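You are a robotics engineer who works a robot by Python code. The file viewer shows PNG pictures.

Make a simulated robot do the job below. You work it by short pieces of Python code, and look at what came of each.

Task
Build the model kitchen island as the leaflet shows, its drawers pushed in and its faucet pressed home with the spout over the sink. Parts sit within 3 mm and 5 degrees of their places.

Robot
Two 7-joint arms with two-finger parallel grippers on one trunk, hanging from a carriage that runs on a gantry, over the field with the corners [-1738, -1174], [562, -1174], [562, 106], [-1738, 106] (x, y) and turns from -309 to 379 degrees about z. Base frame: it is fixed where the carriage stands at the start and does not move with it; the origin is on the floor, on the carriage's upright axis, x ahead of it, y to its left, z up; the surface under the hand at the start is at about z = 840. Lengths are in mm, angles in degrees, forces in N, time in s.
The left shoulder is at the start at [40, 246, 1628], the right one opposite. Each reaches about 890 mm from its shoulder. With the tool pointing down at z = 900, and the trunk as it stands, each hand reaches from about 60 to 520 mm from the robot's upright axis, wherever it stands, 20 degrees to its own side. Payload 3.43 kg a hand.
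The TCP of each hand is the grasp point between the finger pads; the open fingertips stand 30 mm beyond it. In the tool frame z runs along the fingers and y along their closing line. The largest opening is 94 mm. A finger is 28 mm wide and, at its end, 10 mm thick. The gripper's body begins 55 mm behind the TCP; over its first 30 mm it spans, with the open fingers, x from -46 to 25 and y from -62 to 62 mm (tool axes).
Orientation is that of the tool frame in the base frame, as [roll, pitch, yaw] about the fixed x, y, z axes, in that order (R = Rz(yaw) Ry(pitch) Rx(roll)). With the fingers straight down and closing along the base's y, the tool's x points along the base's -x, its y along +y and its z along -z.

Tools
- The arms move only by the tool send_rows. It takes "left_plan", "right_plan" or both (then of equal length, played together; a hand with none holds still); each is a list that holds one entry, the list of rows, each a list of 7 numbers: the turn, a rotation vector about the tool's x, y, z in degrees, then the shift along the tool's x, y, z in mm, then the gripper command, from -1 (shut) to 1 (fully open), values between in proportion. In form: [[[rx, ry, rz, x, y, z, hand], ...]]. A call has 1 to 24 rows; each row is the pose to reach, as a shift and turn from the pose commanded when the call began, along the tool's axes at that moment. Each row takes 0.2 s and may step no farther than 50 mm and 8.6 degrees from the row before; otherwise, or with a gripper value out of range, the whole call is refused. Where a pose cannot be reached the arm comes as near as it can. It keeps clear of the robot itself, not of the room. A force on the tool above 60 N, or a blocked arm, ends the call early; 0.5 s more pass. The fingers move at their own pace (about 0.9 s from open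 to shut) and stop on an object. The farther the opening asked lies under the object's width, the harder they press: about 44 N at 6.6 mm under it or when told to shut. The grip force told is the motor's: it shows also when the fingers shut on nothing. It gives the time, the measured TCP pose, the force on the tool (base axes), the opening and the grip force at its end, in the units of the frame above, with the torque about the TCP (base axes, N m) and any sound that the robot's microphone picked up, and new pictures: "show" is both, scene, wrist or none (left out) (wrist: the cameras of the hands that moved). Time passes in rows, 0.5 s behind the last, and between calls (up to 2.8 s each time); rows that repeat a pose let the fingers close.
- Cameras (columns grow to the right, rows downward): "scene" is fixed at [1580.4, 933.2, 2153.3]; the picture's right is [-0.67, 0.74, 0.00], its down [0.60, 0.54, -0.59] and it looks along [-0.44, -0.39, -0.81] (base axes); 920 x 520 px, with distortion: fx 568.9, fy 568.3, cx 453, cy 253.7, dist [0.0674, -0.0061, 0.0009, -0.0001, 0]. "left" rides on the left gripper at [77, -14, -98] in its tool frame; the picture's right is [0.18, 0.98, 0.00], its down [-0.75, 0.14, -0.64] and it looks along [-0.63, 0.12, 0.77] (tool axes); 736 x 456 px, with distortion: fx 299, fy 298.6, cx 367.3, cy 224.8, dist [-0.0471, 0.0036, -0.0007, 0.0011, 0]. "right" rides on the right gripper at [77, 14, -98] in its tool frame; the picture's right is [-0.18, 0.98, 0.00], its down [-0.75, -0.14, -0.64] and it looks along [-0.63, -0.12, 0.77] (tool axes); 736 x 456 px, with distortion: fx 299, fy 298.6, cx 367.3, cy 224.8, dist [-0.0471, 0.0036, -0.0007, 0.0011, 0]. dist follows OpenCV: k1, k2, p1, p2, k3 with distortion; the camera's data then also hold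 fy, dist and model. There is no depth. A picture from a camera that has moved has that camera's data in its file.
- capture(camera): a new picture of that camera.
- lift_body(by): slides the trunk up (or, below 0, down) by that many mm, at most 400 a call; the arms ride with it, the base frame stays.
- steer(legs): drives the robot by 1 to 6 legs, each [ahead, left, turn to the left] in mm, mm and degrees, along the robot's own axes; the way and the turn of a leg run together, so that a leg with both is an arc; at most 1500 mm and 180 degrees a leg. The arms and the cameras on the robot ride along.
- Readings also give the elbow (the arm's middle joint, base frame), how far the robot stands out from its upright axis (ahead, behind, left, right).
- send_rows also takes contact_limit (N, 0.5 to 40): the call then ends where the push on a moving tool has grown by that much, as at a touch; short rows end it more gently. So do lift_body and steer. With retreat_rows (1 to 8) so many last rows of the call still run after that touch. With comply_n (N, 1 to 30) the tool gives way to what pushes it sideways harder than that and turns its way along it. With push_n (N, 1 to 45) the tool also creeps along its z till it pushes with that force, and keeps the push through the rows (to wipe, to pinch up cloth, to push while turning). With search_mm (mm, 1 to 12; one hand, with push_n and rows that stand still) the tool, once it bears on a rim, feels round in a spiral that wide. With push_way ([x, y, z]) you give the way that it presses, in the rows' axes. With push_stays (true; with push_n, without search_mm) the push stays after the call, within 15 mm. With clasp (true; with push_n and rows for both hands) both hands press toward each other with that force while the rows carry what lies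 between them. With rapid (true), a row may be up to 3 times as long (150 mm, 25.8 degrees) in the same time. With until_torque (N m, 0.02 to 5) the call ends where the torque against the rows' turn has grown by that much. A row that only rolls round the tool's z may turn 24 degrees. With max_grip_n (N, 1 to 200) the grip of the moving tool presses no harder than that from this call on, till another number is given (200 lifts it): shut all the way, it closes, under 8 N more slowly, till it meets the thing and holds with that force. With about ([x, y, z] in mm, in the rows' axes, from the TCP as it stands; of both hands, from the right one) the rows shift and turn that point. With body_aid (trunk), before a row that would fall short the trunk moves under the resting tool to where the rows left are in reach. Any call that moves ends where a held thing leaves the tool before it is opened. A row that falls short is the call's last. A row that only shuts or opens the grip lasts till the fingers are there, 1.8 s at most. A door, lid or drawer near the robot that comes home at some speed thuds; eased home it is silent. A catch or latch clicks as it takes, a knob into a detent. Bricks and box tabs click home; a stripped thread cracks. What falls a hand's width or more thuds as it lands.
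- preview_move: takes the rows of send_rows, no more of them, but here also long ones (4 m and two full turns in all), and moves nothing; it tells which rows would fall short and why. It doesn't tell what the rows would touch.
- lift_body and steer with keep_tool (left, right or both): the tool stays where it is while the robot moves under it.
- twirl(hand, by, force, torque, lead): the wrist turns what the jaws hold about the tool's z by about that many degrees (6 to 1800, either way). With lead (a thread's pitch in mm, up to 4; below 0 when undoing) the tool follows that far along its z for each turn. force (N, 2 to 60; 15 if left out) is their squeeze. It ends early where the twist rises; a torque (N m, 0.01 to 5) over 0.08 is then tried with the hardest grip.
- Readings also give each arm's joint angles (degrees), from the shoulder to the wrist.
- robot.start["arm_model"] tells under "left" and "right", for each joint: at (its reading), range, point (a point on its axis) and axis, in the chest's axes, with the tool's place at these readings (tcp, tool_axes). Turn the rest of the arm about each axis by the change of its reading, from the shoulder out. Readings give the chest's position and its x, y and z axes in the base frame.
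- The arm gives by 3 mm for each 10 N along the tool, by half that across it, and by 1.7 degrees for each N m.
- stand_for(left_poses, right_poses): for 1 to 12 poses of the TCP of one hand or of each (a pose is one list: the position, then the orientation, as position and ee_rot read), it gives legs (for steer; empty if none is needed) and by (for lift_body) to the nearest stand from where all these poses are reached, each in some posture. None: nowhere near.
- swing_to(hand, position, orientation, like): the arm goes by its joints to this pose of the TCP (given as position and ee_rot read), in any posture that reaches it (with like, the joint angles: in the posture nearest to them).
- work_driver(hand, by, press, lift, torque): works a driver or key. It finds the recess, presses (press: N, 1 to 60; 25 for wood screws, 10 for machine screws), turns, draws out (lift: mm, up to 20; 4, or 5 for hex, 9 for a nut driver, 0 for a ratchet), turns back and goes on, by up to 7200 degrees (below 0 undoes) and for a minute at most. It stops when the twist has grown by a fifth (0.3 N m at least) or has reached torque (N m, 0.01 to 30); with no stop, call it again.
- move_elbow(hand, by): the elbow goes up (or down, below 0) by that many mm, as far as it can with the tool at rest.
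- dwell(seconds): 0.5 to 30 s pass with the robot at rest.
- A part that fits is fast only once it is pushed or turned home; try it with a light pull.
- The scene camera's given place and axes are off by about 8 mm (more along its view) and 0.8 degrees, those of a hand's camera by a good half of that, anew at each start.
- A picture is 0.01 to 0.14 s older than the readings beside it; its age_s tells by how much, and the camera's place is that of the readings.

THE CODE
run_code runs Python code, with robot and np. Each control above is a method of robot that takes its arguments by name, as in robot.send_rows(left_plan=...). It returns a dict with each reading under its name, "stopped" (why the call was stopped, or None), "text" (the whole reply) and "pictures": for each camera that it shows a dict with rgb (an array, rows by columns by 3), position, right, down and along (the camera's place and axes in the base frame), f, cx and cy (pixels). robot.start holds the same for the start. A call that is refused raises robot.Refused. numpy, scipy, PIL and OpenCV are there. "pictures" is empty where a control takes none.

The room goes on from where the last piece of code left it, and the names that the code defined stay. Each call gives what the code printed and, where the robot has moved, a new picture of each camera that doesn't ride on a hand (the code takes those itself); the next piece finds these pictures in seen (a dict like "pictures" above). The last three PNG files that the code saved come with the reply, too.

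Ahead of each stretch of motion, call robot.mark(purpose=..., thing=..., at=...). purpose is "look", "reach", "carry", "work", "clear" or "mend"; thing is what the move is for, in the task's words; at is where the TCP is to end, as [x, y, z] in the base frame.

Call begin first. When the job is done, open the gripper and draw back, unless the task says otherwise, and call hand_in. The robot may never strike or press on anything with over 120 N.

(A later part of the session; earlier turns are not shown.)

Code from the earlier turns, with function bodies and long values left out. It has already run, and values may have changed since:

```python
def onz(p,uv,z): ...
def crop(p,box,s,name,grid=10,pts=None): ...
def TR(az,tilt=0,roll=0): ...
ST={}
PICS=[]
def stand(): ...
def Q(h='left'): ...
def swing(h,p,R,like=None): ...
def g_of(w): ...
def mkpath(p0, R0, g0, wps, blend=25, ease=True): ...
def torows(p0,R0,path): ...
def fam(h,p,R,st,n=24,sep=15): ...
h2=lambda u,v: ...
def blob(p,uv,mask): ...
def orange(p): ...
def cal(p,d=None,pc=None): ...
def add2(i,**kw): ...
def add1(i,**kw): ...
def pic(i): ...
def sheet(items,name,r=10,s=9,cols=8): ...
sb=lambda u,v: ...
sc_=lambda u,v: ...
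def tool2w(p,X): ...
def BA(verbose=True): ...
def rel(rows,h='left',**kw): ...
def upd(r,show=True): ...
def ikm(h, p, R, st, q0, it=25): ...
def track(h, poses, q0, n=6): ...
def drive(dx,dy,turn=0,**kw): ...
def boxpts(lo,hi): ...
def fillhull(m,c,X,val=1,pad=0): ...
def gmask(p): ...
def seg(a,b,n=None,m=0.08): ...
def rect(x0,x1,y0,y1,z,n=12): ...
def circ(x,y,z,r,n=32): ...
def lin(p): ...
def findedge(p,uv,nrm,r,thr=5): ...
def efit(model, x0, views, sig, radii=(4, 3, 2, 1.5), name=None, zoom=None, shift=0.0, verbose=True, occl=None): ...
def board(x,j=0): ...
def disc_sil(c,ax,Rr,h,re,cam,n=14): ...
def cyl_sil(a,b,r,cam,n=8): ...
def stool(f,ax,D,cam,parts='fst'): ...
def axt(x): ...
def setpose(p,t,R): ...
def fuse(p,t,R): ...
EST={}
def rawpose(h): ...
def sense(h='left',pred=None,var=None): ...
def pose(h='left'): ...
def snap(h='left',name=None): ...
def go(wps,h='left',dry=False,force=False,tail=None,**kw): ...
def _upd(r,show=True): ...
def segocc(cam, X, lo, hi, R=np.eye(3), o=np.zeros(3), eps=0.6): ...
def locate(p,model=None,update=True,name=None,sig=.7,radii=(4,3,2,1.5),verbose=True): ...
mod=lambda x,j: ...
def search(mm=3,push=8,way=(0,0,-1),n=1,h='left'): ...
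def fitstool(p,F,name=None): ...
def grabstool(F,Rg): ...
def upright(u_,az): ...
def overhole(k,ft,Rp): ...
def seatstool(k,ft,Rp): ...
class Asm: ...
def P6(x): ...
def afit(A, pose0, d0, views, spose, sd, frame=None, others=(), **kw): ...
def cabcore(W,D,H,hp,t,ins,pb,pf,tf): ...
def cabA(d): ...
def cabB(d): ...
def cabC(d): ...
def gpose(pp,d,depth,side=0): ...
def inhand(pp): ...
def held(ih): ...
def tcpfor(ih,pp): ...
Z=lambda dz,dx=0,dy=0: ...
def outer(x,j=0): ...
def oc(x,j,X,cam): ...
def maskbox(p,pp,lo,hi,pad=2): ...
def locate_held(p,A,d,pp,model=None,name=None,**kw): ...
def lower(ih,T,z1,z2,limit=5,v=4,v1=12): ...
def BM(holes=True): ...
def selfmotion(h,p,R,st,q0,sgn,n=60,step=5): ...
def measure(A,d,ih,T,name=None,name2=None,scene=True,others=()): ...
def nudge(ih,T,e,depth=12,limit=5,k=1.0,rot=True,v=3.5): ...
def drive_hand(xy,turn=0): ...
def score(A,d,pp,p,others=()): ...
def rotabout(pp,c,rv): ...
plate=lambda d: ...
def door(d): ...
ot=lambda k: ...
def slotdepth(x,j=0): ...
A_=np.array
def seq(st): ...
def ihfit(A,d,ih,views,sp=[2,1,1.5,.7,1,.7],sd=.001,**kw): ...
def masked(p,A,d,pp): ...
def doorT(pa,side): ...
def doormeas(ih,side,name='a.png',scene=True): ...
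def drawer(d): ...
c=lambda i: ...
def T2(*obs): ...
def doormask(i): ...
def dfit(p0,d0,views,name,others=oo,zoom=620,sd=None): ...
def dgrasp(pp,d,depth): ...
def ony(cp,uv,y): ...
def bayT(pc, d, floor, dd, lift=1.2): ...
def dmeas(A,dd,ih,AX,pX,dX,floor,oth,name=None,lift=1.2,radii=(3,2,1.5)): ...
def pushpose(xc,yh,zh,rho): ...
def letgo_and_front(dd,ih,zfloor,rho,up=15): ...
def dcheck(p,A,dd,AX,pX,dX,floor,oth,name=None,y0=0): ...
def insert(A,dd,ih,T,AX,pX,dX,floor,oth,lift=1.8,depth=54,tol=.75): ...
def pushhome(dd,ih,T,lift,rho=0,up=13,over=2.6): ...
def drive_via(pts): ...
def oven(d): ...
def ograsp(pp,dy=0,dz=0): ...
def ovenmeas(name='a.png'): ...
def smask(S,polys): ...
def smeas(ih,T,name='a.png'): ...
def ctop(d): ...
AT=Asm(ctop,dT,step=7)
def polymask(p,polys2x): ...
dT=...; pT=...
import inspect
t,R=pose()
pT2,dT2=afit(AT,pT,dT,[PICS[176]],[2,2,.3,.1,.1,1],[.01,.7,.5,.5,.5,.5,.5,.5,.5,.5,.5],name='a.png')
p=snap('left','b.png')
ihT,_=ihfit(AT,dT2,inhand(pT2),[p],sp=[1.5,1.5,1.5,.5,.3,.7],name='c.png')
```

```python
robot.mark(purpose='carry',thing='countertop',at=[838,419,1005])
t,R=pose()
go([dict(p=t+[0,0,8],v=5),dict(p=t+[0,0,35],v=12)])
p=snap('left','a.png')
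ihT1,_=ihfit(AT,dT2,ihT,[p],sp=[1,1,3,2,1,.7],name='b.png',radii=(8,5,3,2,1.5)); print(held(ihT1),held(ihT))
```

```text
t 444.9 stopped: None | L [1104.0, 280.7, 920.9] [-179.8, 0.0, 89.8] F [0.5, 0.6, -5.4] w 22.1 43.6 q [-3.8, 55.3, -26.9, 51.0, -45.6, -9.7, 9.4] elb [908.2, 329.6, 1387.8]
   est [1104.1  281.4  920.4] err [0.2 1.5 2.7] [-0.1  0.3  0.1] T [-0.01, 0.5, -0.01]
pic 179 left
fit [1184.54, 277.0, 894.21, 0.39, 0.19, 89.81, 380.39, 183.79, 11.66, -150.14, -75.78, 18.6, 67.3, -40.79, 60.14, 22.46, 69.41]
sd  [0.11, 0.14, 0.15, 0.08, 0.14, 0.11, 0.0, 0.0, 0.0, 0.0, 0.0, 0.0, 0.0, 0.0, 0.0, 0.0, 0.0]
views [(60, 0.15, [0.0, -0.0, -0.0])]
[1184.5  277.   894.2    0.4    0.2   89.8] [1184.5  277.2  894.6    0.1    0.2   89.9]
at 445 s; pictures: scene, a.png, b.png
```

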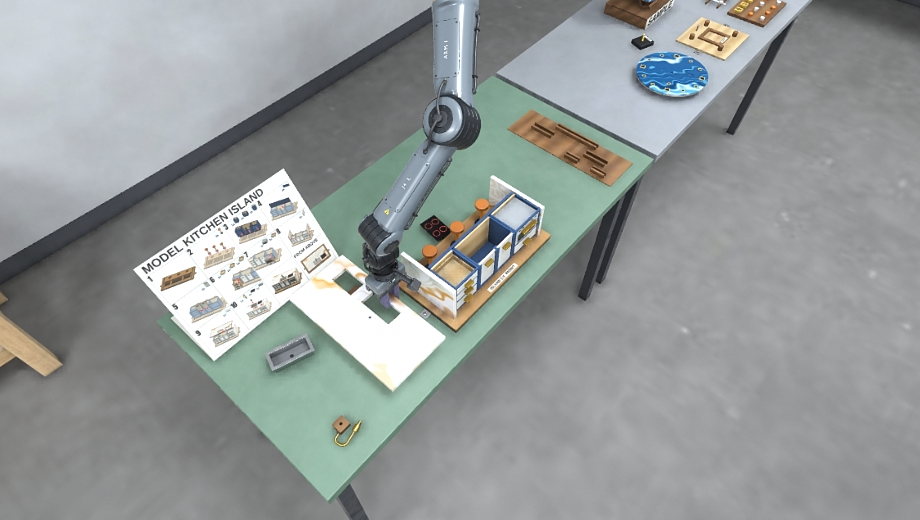

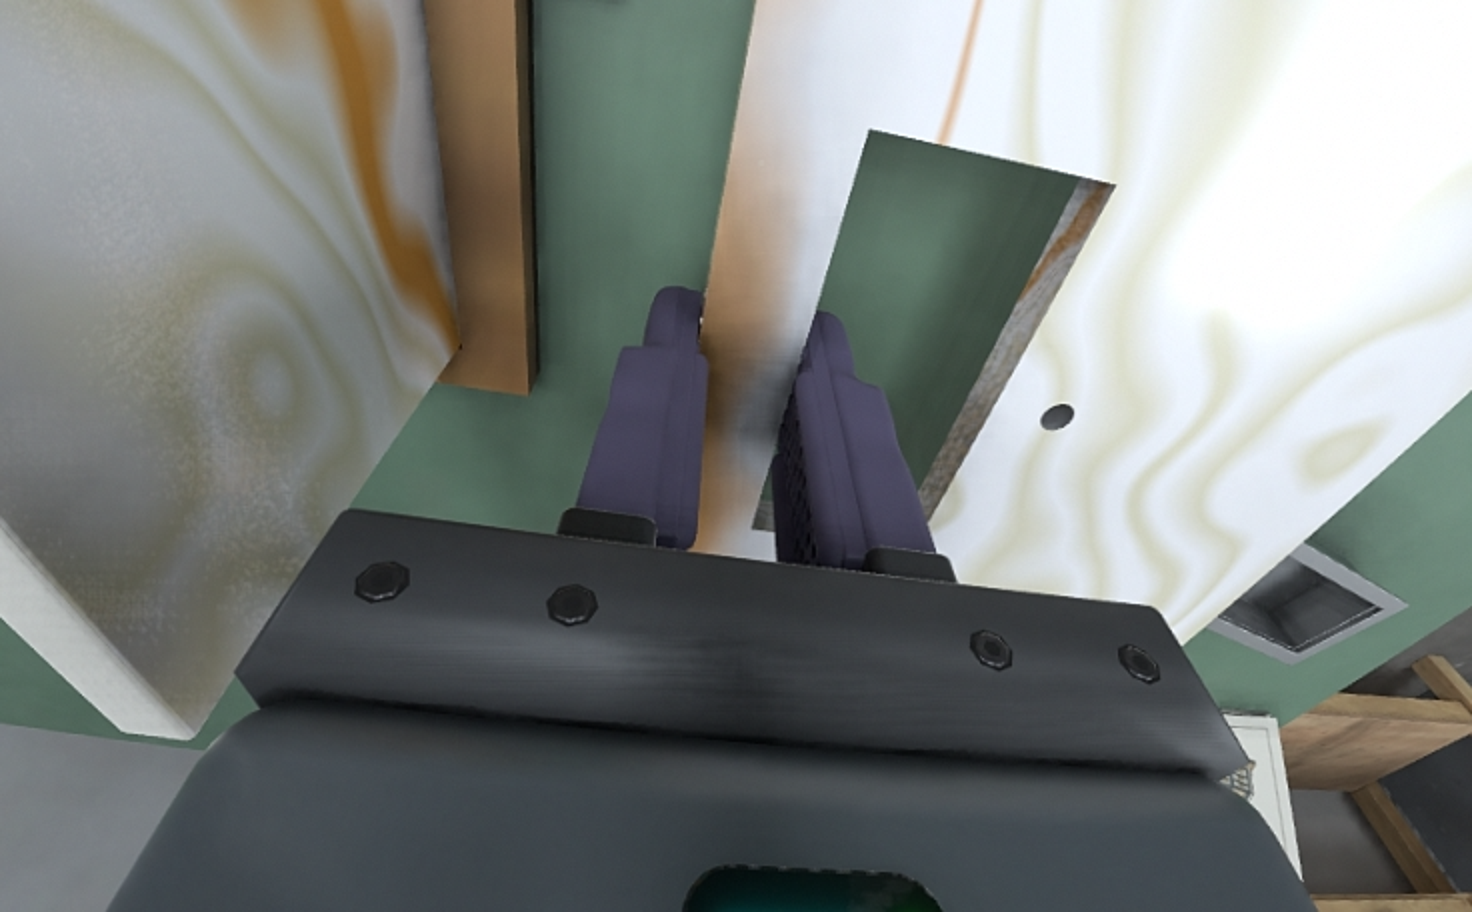

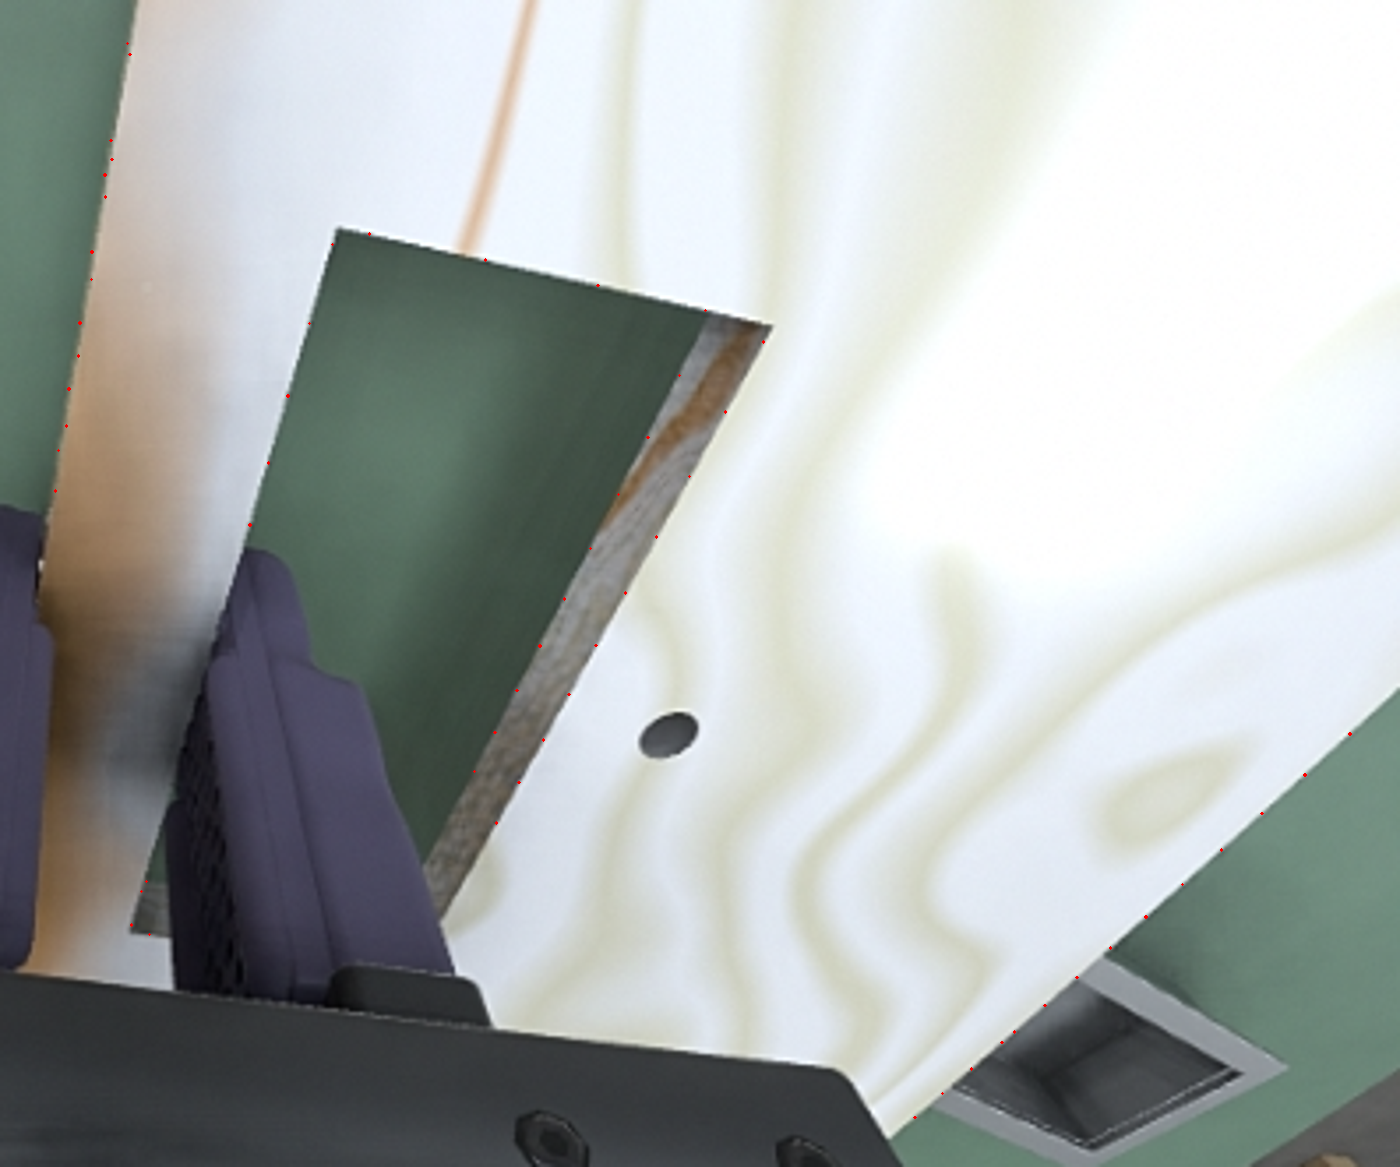

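```python
ihT=ihT1; dT=dT2
TT=A_([832.5,338.15,978.5,0,0,0])
t,R=pose()
pa,Ra=tcpfor(ihT,TT+A_([0,0,45,0,0,0])); pb,Rb=tcpfor(ihT,TT+A_([0,0,14,0,0,0])); print(pa,pb)
wps=[dict(p=[t[0],t[1]+5,1050],v=26),dict(p=pa,R=Ra,v=24,w=6),dict(p=pb,R=Rb,v=12)]
path=go(wps,dry=True)
for p_,R_,g_ in path:
    o=p_+R_@ihT[0]; Rc=R_@ihT[1]
    C=np.array([o+Rc@A_([a*190,b*92,0]) for a in(-1,1) for b in(-1,1)])
    print(C[:,2].min().round(),C[C[:,1].argmin()].round(),C[C[:,0].argmin()].round())
```

```text
[ 836.6  418.8 1049.2] [ 836.6  418.8 1018.2]
rows 25 PREVIEW: every row is in reach
900.0 [1276.   87.  901.] [1092.   88.  902.]
922.0 [1276.   88.  923.] [1092.   88.  925.]
947.0 [1276.   89.  948.] [1092.   89.  949.]
972.0 [1276.   90.  973.] [1092.   90.  974.]
998.0 [1276.   91.  999.] [1092.   91. 1000.]
1017.0 [1268.   90. 1018.] [1085.   94. 1020.]
1023.0 [1237.   84. 1024.] [1054.  103. 1025.]
1023.0 [1199.   78. 1024.] [1018.  116. 1025.]
1023.0 [1159.   75. 1024.] [ 983.  130. 1025.]
1023.0 [1115.   74. 1024.] [ 947.  147. 1025.]
1023.0 [1073.   76. 1024.] [ 913.  165. 1025.]
1023.0 [1031.   80. 1024.] [ 880.  185. 1025.]
1023.0 [ 986.   87. 1024.] [ 847.  207. 1025.]
1023.0 [ 943.   96. 1024.] [ 817.  230. 1025.]
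1023.0 [ 901.  108. 1024.] [ 788.  254. 1024.]
1023.0 [ 856.  123. 1024.] [ 760.  280. 1024.]
1023.0 [ 815.  140. 1024.] [ 735.  306. 1024.]
1023.0 [ 775.  160. 1024.] [ 711.  332. 1024.]
1023.0 [ 734.  183. 1024.] [ 688.  361. 1024.]
1023.0 [ 696.  206. 1024.] [ 669.  388. 1024.]
1023.0 [ 660.  233. 1023.] [ 651.  416. 1023.]
1017.0 [ 643.  245. 1017.] [ 643.  429. 1017.]
1006.0 [ 642.  246. 1006.] [ 642.  246. 1006.]
996.0 [642. 246. 996.] [642. 246. 996.]
992.0 [642. 246. 992.] [642. 246. 992.]
at 445 s; pictures: scene
```

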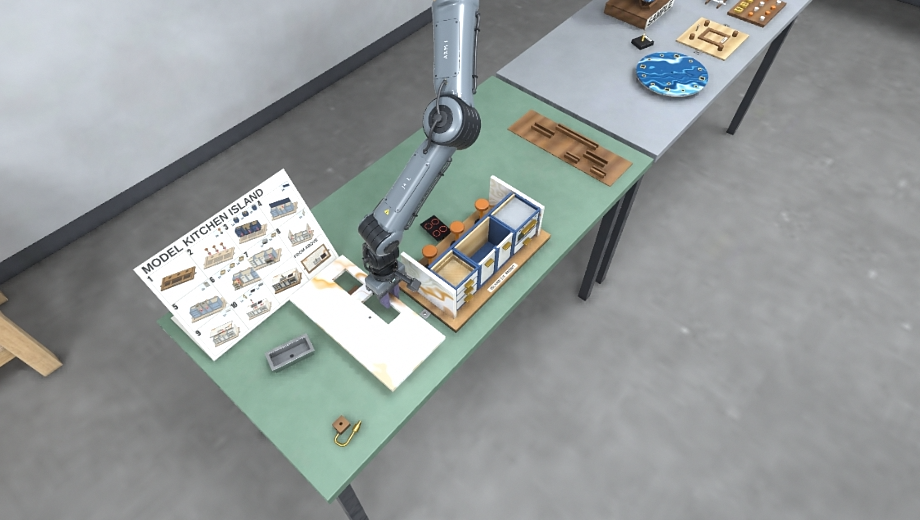

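```python
wps=[dict(p=[t[0],t[1]+5,1050],v=27),dict(p=pa,R=Ra,v=25,w=6.4),dict(p=pb,R=Rb,v=12)]
go(wps)
p=snap('left','a.png'); ps=snap('scene')
ihT1,_=ihfit(AT,dT,ihT,[p],sp=[1,1,2,1,1,.7]); print(held(ihT1),held(ihT))
crop(ps,(370,150,570,350),6,'b.png')
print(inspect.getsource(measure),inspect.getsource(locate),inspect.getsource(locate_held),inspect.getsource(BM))
```

```text
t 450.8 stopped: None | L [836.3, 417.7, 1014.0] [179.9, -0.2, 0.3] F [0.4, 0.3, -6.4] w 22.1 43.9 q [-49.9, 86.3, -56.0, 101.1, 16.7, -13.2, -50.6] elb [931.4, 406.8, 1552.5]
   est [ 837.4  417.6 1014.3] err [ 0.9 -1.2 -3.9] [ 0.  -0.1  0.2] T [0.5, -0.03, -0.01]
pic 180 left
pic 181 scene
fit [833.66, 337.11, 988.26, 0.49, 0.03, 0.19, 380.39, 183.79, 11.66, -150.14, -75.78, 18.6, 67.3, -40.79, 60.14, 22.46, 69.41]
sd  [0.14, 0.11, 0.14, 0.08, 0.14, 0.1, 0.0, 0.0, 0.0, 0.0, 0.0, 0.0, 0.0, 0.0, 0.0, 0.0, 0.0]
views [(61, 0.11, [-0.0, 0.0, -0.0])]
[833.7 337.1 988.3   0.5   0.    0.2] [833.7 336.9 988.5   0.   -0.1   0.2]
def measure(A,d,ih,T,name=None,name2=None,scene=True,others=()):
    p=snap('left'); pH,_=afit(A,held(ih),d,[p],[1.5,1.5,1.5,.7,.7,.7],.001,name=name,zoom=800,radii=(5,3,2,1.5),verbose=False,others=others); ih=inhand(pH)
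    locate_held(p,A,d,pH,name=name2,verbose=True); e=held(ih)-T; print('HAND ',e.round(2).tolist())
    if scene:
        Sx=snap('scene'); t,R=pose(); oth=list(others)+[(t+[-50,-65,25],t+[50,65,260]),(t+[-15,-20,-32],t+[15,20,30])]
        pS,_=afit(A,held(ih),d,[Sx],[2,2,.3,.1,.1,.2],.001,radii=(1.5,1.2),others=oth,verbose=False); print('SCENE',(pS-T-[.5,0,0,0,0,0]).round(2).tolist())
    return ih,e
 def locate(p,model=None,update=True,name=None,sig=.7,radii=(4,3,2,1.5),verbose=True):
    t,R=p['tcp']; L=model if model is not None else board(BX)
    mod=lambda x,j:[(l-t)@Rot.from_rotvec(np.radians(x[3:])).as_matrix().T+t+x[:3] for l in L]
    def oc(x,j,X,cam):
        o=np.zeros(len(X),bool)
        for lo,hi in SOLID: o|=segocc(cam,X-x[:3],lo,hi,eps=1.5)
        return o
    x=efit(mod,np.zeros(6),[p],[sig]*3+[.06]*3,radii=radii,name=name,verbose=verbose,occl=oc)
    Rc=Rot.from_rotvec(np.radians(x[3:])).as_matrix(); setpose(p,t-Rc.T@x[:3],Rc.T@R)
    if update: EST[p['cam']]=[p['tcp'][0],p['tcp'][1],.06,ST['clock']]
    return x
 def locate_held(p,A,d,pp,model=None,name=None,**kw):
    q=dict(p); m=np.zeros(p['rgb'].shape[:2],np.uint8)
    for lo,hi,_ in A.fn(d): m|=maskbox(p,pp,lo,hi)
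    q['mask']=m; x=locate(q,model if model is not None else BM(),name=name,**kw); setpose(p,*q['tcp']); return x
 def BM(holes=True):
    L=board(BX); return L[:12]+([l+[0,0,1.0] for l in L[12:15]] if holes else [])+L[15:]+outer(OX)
at 451 s; pictures: scene, a.png, b.png
```

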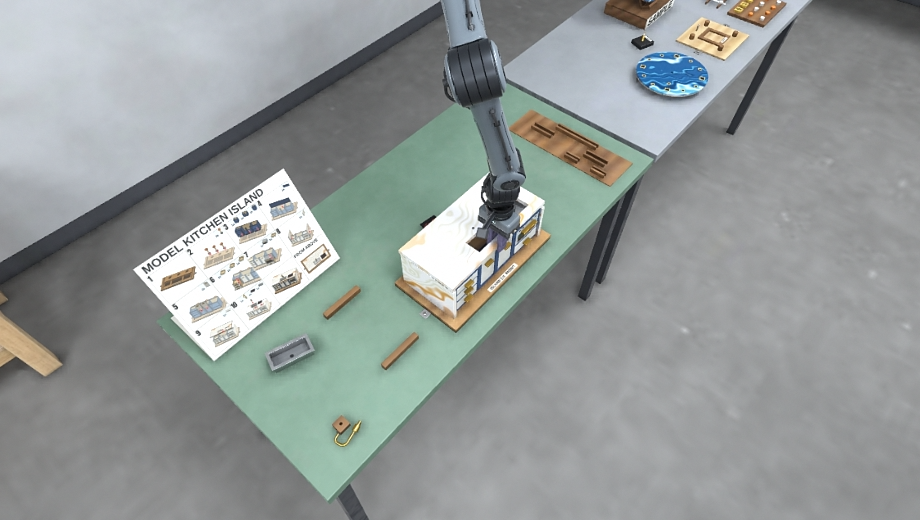

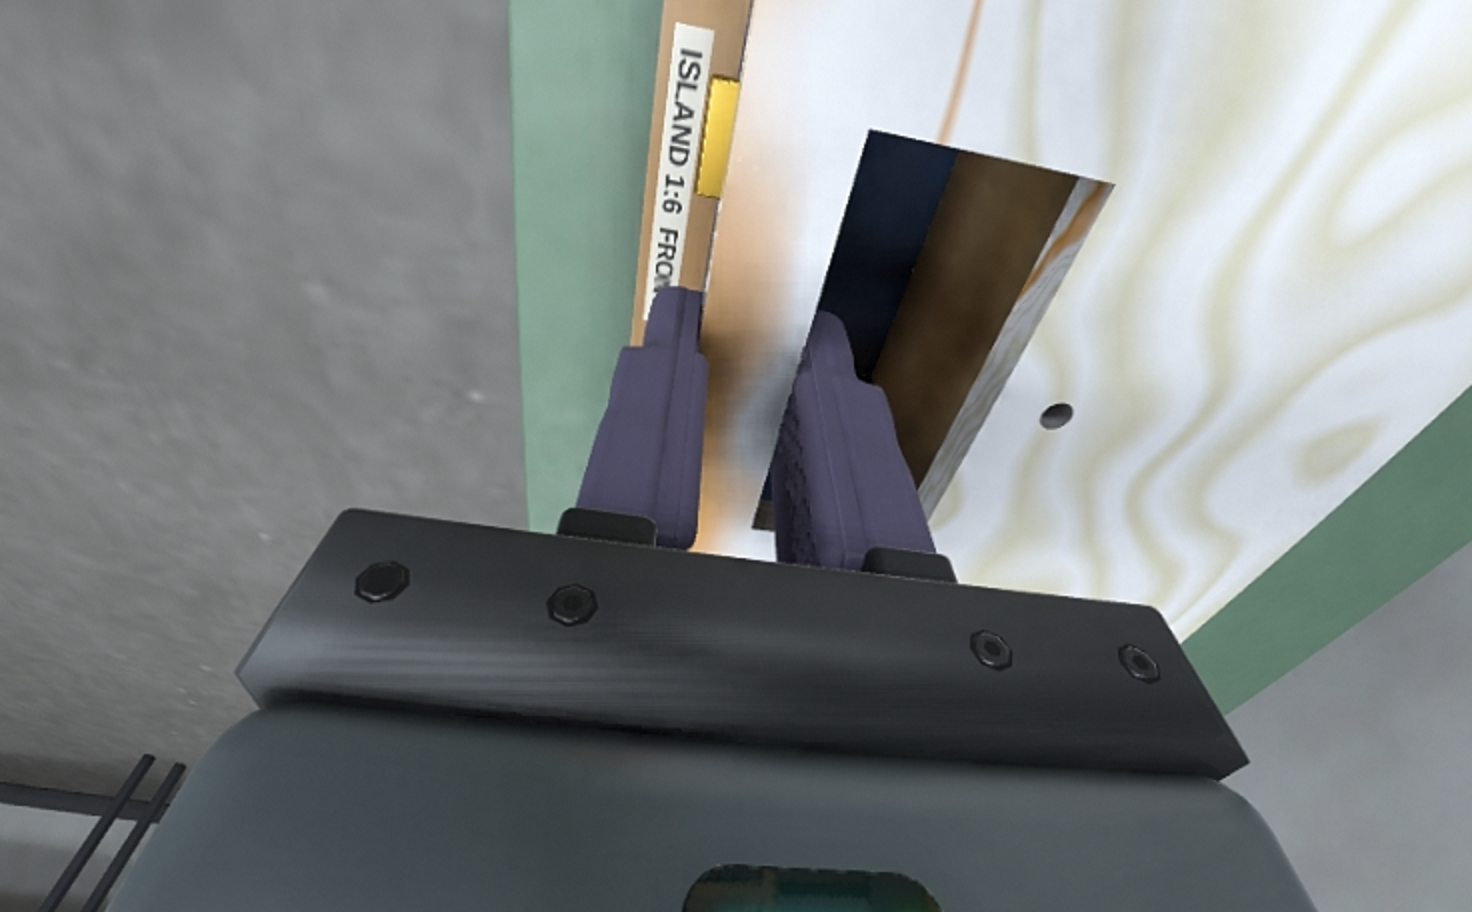

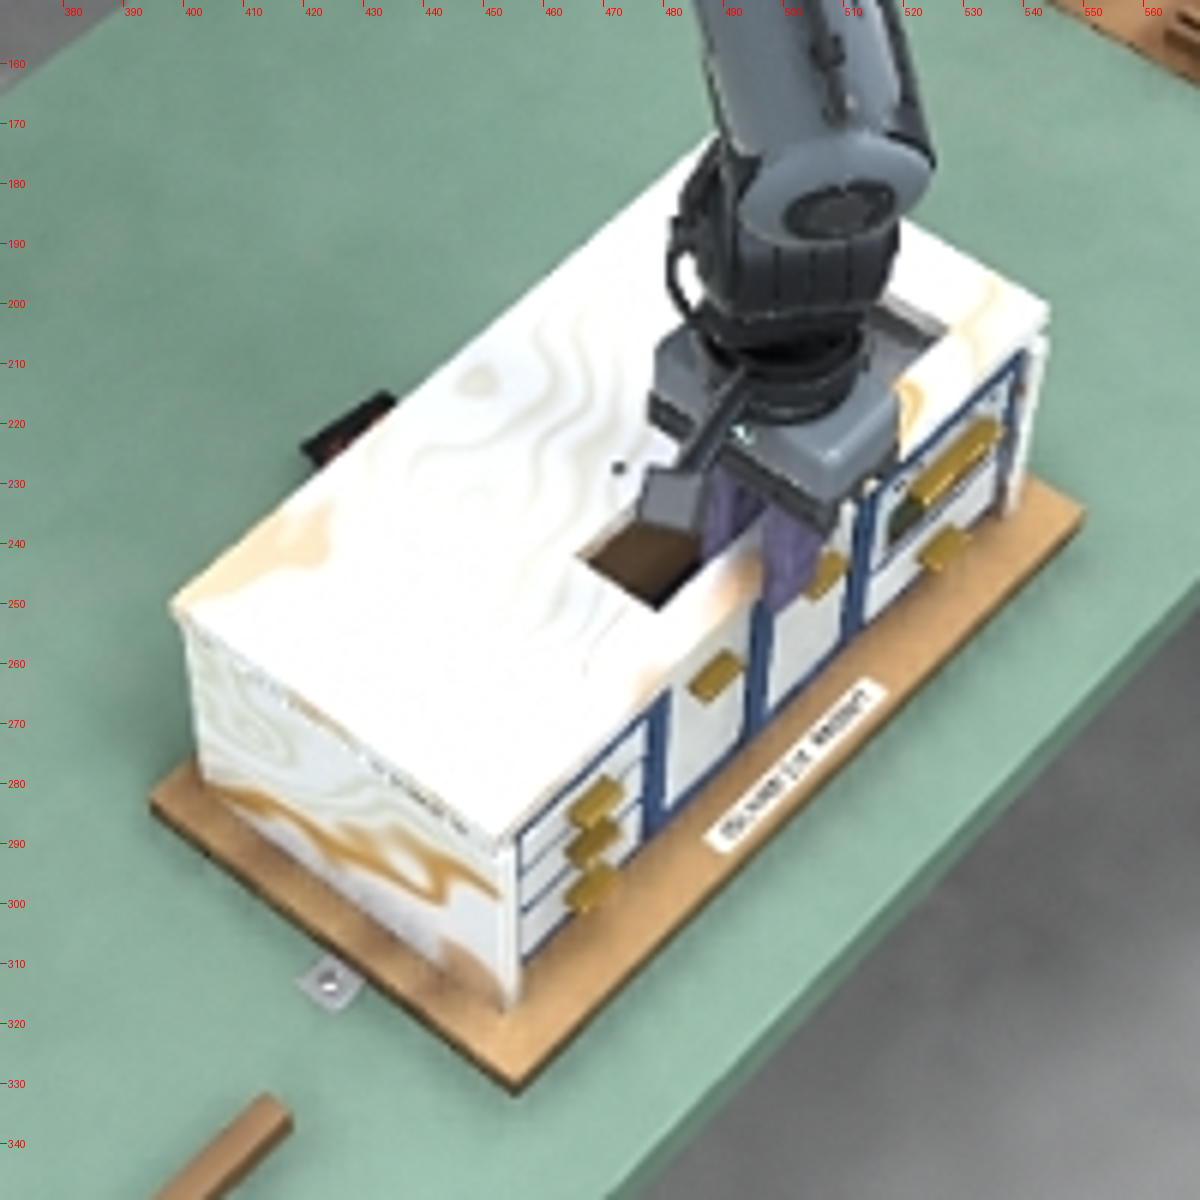

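```python
ihT=ihT1
ihT,e=measure(AT,dT,ihT,TT,name='a.png',name2='b.png')
t,R=pose(); oth=[(t+[-50,-65,25],t+[100,65,260]),(t+[-15,-30,-32],t+[15,30,30])]
Sx=PICS[-1]
pS,dS_=afit(AT,held(ihT),dT,[Sx],[2,2,.3,.1,.1,.3],[1.5,1.5,.3]+[.3]*8,radii=(1.5,1.2),others=oth,name='c.png')
```

```text
pic 182 left
fit [-0.0, -0.23, -0.02, -0.0, 0.0, -0.0]
sd  [0.7, 0.23, 0.7, 0.06, 0.06, 0.06]
views [(7, 0.16, [-0.0, -0.0, -0.0])]
HAND  [1.16, -0.81, 9.77, 0.5, 0.03, 0.2]
pic 183 scene
SCENE [2.04, -1.57, 9.86, 0.35, 0.06, 0.19]
fit [829.02, 333.09, 988.33, 0.49, 0.05, 0.2, 381.56, 190.27, 1.21, -150.14, -75.78, 18.6, 67.3, -40.79, 60.14, 22.46, 69.41]
sd  [0.83, 0.43, 0.31, 0.1, 0.1, 0.1, 1.48, 0.54, 0.83, 0.3, 0.3, 0.3, 0.3, 0.3, 0.3, 0.3, 0.3]
views [(107, 0.13, [-0.0, -0.0, 0.0])]
at 451 s; pictures: a.png, b.png, c.png
```

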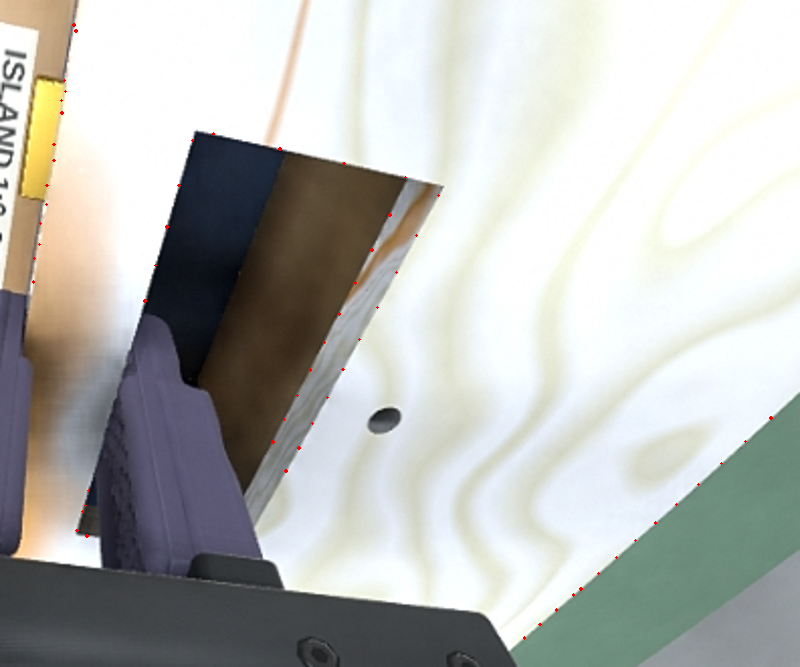

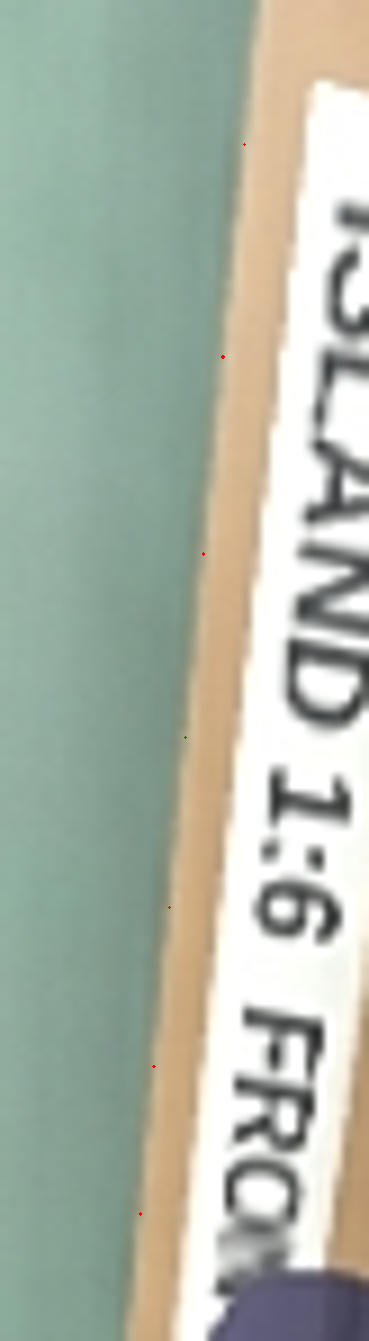

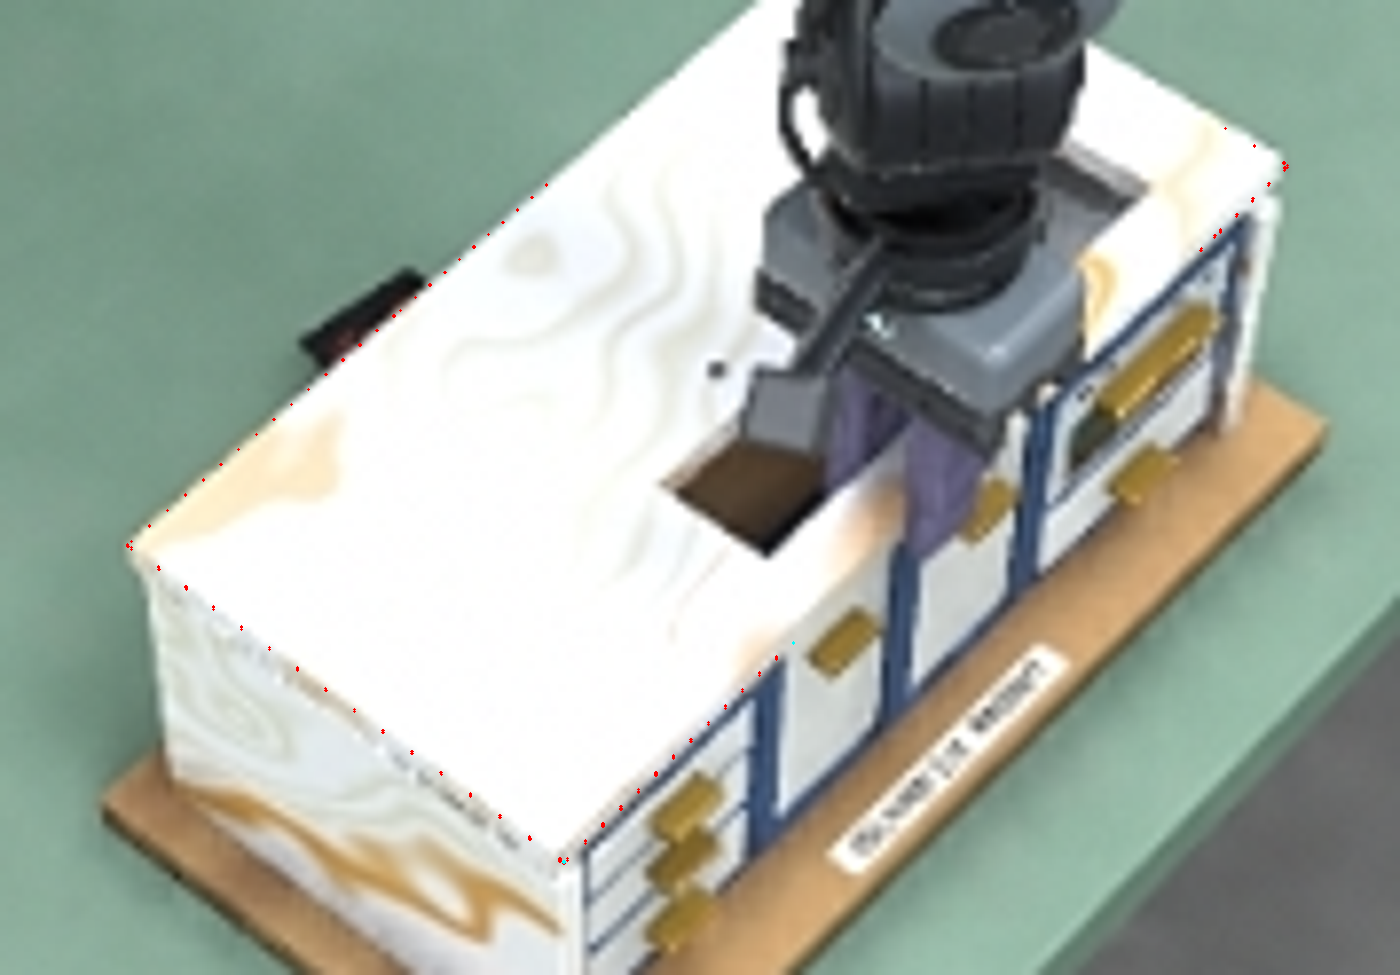

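```python
c=cal(PICS[182]); print(onz(c,A_([[676,22],[714,29]])/2-.25,856)); print(onz(c,A_([[713,75],[696,195]])/2-.25,955))
lab=lambda x,j:rect(x[0],x[1],x[2],x[3],856.0) if False else [seg([x[0],x[2],856],[x[0],x[3],856],5),seg([x[1],x[2],856],[x[1],x[3],856],5),seg([x[0],x[2],856],[x[1],x[2],856],14),seg([x[0],x[3],856],[x[1],x[3],856],14)]
for i in [18,20,26,29,32,39]:
    q=dict(PICS[i]); x=locate(q,BM(),update=False,verbose=False) if False else None
    print(i,efit(lab,[777,888,434.5,450.5],[PICS[i]],[3,3,3,3],verbose=False,radii=(3,2,1.5)).round(2))
print(efit(lab,[777,888,434.5,450.5],[PICS[182]],[3,3,3,3],verbose=False,radii=(3,2,1.5),name='a.png').round(2))
```

```text
[[891.3 450.9 856. ]
 [891.7 437.3 856. ]]
[[890.4 434.5 955. ]
 [863.3 434.3 955. ]]
18 [777.  888.  436.7 451.4]
20 [777.  888.  434.5 451.2]
26 [778.4 885.1 436.8 451.4]
29 [777.  885.  436.6 451.5]
32 [777.  885.  436.7 451.5]
39 [781.6 885.3 436.7 451.4]
[777.  886.2 435.  451.3]
at 451 s; pictures: a.png
```

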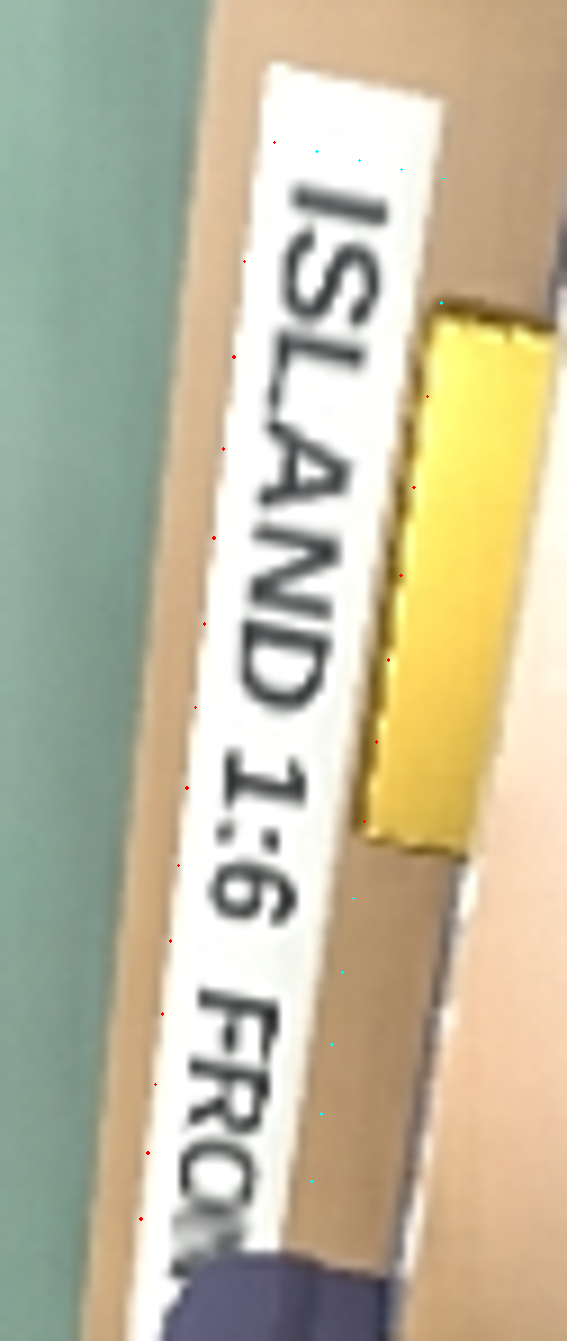

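```python
for i in [18,26,29,32,39,182]:
    print(i,efit(lab,[773.5,891.5,436.7,451.4],[PICS[i]],[3,3,3,3],verbose=False,radii=(3,2,1.5)).round(2))
```

```text
18 [772.4 892.8 436.7 451.4]
26 [772.5 892.8 436.8 451.4]
29 [772.3 893.  436.6 451.5]
32 [772.2 893.  436.7 451.6]
39 [772.3 892.9 436.7 451.4]
182 [773.5 891.4 437.1 451.4]
at 451 s; pictures: none, as the robot has not moved
```

```python
t,R=pose(); EST['left'][0]=t+A_([1.1,0,0]); 
e=held(ihT)-TT; print(e)
r,e=nudge(ihT,TT,[e[0],e[1]-.1],depth=3,limit=6,v=3)
ihT,e=measure(AT,dT,ihT,TT,name='a.png')
print(efit(lab,[773.5,891.5,436.7,451.4],[PICS[-2]],[3,3,3,3],verbose=False,radii=(3,2,1.5)).round(2))
crop(PICS[-1],(370,150,570,350),6,'b.png')
```

```text
[ 2.3 -0.8  9.8  0.5  0.   0.2]
t 453.3 stopped: stopped in row 8 (left hand): the force on the tool changed by as much as was asked; the commanded pose now lies on the row's line, as far along as the tool got | L [835.3, 419.7, 1005.2] [179.3, -0.4, 0.1] F [-0.5, -0.6, -5.6] w 22.1 43.8 q [-48.8, 85.0, -57.3, 99.7, 17.4, -12.2, -51.4] elb [928.1, 406.6, 1542.7]
   est [ 835.4  420.1 1005.5] err [-1.2  1.2  4.6] [-0.1 -0.2  0.1] T [0.51, 0.03, -0.07]
   held-target [-0.98, 1.2, 1.77, -0.11, -0.21, 0.08]
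pic 184 left
fit [0.0, 0.36, 0.03, 0.01, -0.0, 0.0]
sd  [0.7, 0.22, 0.7, 0.06, 0.06, 0.06]
views [(7, 0.15, [0.0, 0.0, 0.0])]
HAND  [-1.05, 0.76, 1.46, -0.08, -0.09, 0.05]
pic 185 scene
SCENE [-0.84, 0.71, 1.53, -0.17, -0.09, 0.16]
[773.5 892.  437.2 451.4]
at 453 s; pictures: scene, a.png, b.png
```

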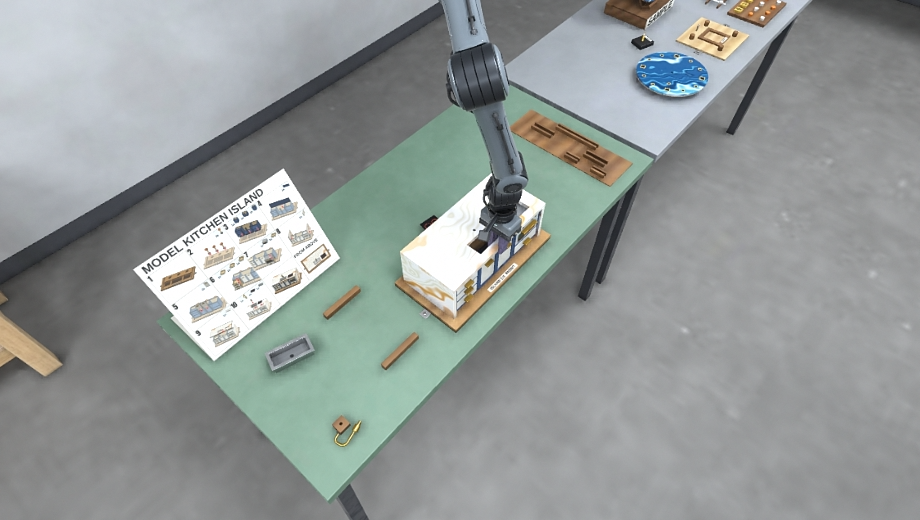

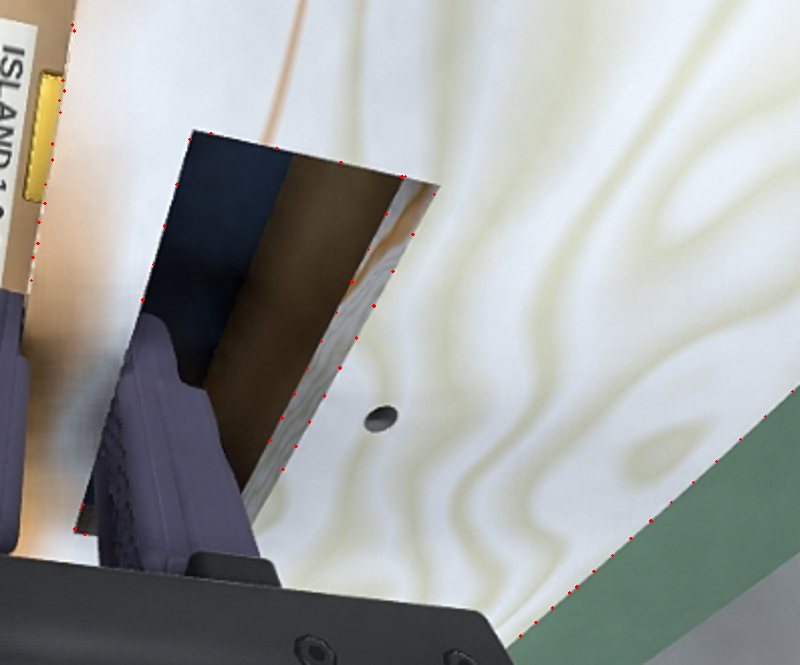

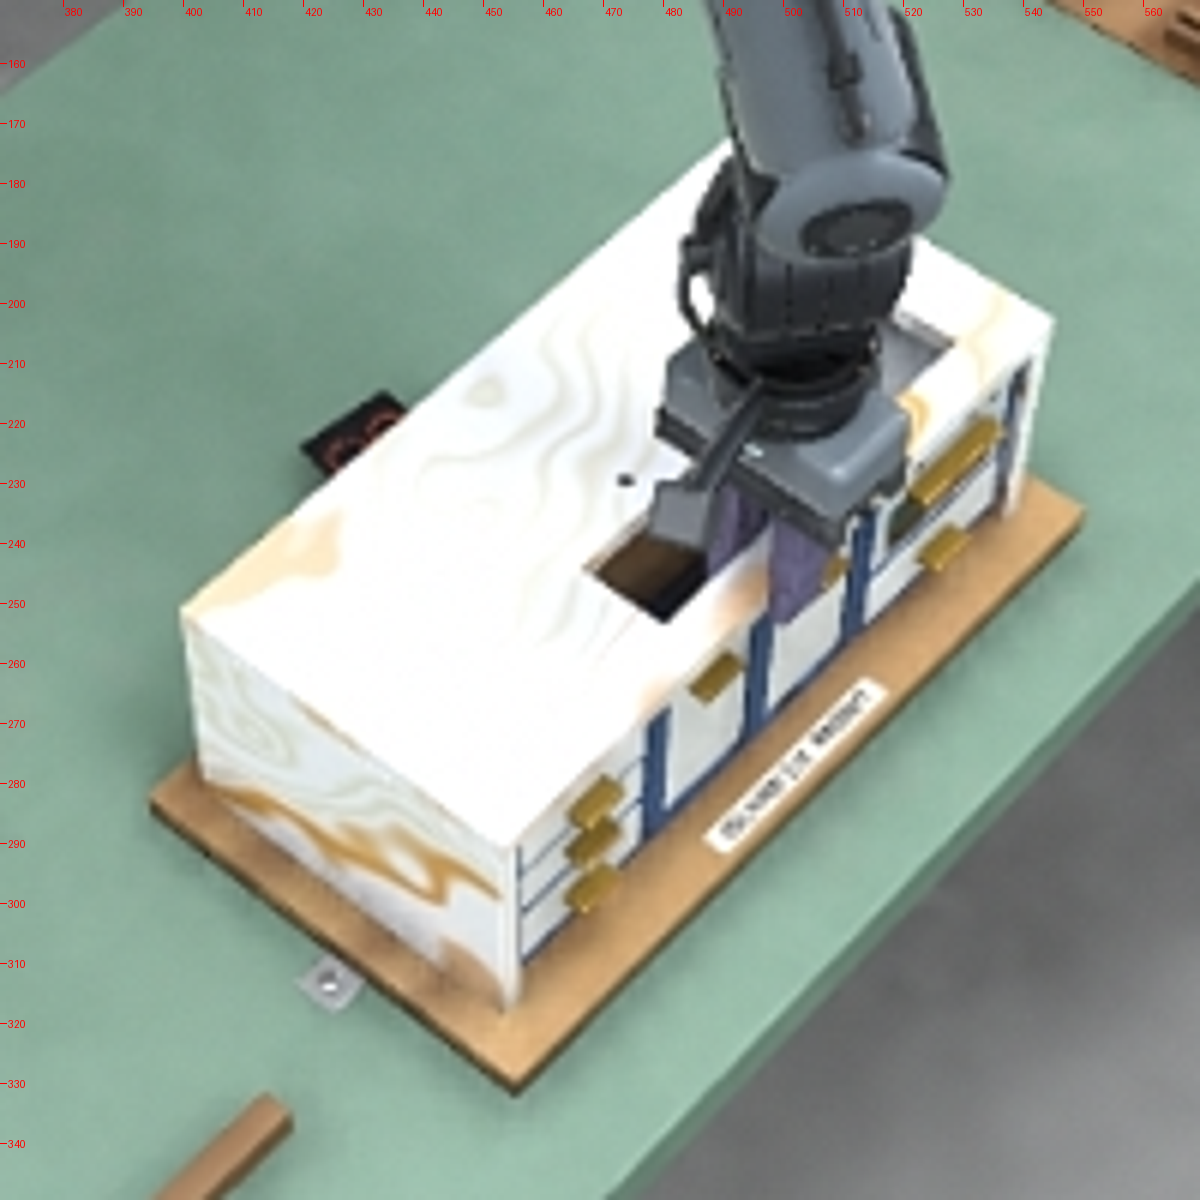

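```python
t,R=pose()
go([dict(p=t+[.55,-.7,-.3],n=1),dict(p=t+[.55,-.7,-2.0],n=1,sm=1)])
ihT,e=measure(AT,dT,ihT,TT)
print(efit(lab,[773.5,891.5,436.7,451.4],[PICS[-2]],[3,3,3,3],verbose=False,radii=(3,2,1.5)).round(2))
```

```text
t 454.0 stopped: None | L [834.7, 417.8, 1004.6] [179.2, -0.4, 0.0] F [-0.6, -0.6, 2.5] w 22.1 43.4 q [-48.7, 84.9, -57.2, 99.7, 17.3, -12.2, -51.5] elb [928.1, 406.6, 1542.7]
   est [ 835.   418.6 1005.4] err [-0.9 -0.4  2. ] [-0.1  0.  -0.1] T [0.28, -0.59, -0.2]
pic 186 left
fit [-0.0, -0.1, -0.01, -0.0, 0.0, -0.01]
sd  [0.7, 0.22, 0.7, 0.06, 0.06, 0.06]
views [(7, 0.2, [-0.0, -0.0, -0.0])]
HAND  [-1.59, -0.33, 1.61, -0.18, -0.04, -0.03]
pic 187 scene
SCENE [-1.05, -0.15, 1.65, -0.24, -0.05, 0.06]
[773.5 891.8 437.  451.1]
at 454 s; pictures: scene
```

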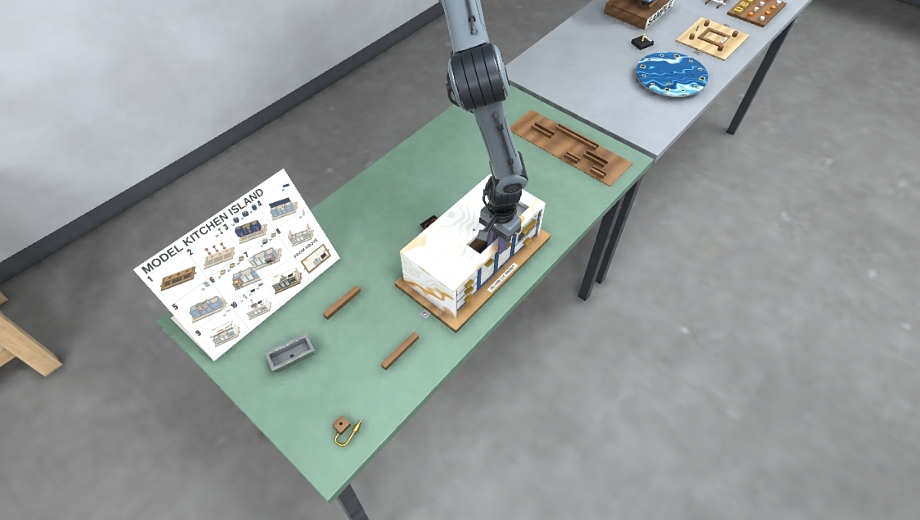

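```python
robot.mark(purpose='clear',thing='countertop',at=[835,418,1050])
t,R=pose()
go([dict(p=t+[0,0,1.2],g=g_of(38),n=1.8),dict(p=t+[0,0,45],v=16)])
p=snap('left','a.png'); ps=snap('scene')
pT4,_=afit(AT,TT,dT,[p],[2,2,2,.1,.1,.5],.001,name='b.png')
print(efit(lab,[773.5,891.5,436.7,451.4],[p],[3,3,3,3],verbose=False,radii=(3,2,1.5)).round(2))
print({k:v for k,v in ST.items() if 'right' in k and k!='text'})
print([k for k in ST])
```

```text
t 456.2 stopped: None | L [833.4, 416.4, 1049.5] [179.4, -0.3, 0.1] F [-0.5, 0.1, -0.7] w 38.6 0.1 q [-51.8, 93.0, -60.3, 107.5, 23.5, -14.2, -49.2] elb [949.2, 387.8, 1573.9]
   est [ 834.8  417.8 1050. ] err [-0.2 -0.9 -0.4] [0.3 0.  0. ] T [-0.01, 0.01, -0.02]
pic 188 left
pic 189 scene
fit [831.35, 339.27, 981.66, -0.1, 0.02, -0.08, 380.39, 183.79, 11.66, -150.14, -75.78, 18.6, 67.3, -40.79, 60.14, 22.46, 69.41]
sd  [0.12, 0.05, 0.13, 0.07, 0.07, 0.05, 0.0, 0.0, 0.0, 0.0, 0.0, 0.0, 0.0, 0.0, 0.0, 0.0, 0.0]
views [(121, 0.16, [-0.0, 0.0, 0.0])]
[773.5 892.2 438.3 452.6]
{'right_position': [647.1, -708.6, 1419.7], 'right_ee_rot': [-99.0, 22.1, -131.1], 'right_contact_force': [0.5, 0.2, -0.2], 'right_ft_torque': [0.01, 0.01, -0.01], 'right_gripper_width': 94.0, 'right_grip_force': 0.0, 'right_joint angles': [4.6, 67.5, -14.1, 111.7, -0.6, -19.7, -0.5], 'right_elbow': [164.6, -444.3, 1457.7], 'right_mean force': [0.08, -0.23, 0.1]}
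['clock', 'left_position', 'left_ee_rot', 'left_contact_force', 'left_ft_torque', 'left_gripper_width', 'left_grip_force', 'left_joint angles', 'left_elbow', 'right_position', 'right_ee_rot', 'right_contact_force', 'right_ft_torque', 'right_gripper_width', 'right_grip_force', 'right_joint angles', 'right_elbow', 'trunk travel left (down, up)', 'robot x, y, heading', 'stands out', 'chest position', 'chest axes', 'arm_model', "left joints allow a turn about the tool's z of", 'left_mean force', 'right_mean force', 'stopped in row 4 (left hand)', 'stopped in row 5 (left hand)', 'the left tool went since the first touch', 'stopped in row 1 (left hand)', 'stopped in row 7 (left hand)', 'stopped in row 6 (left hand)', 'stopped in row 9 (left hand)', 'stopped in row 8 (left hand)']
at 456 s; pictures: scene, a.png, b.png
```

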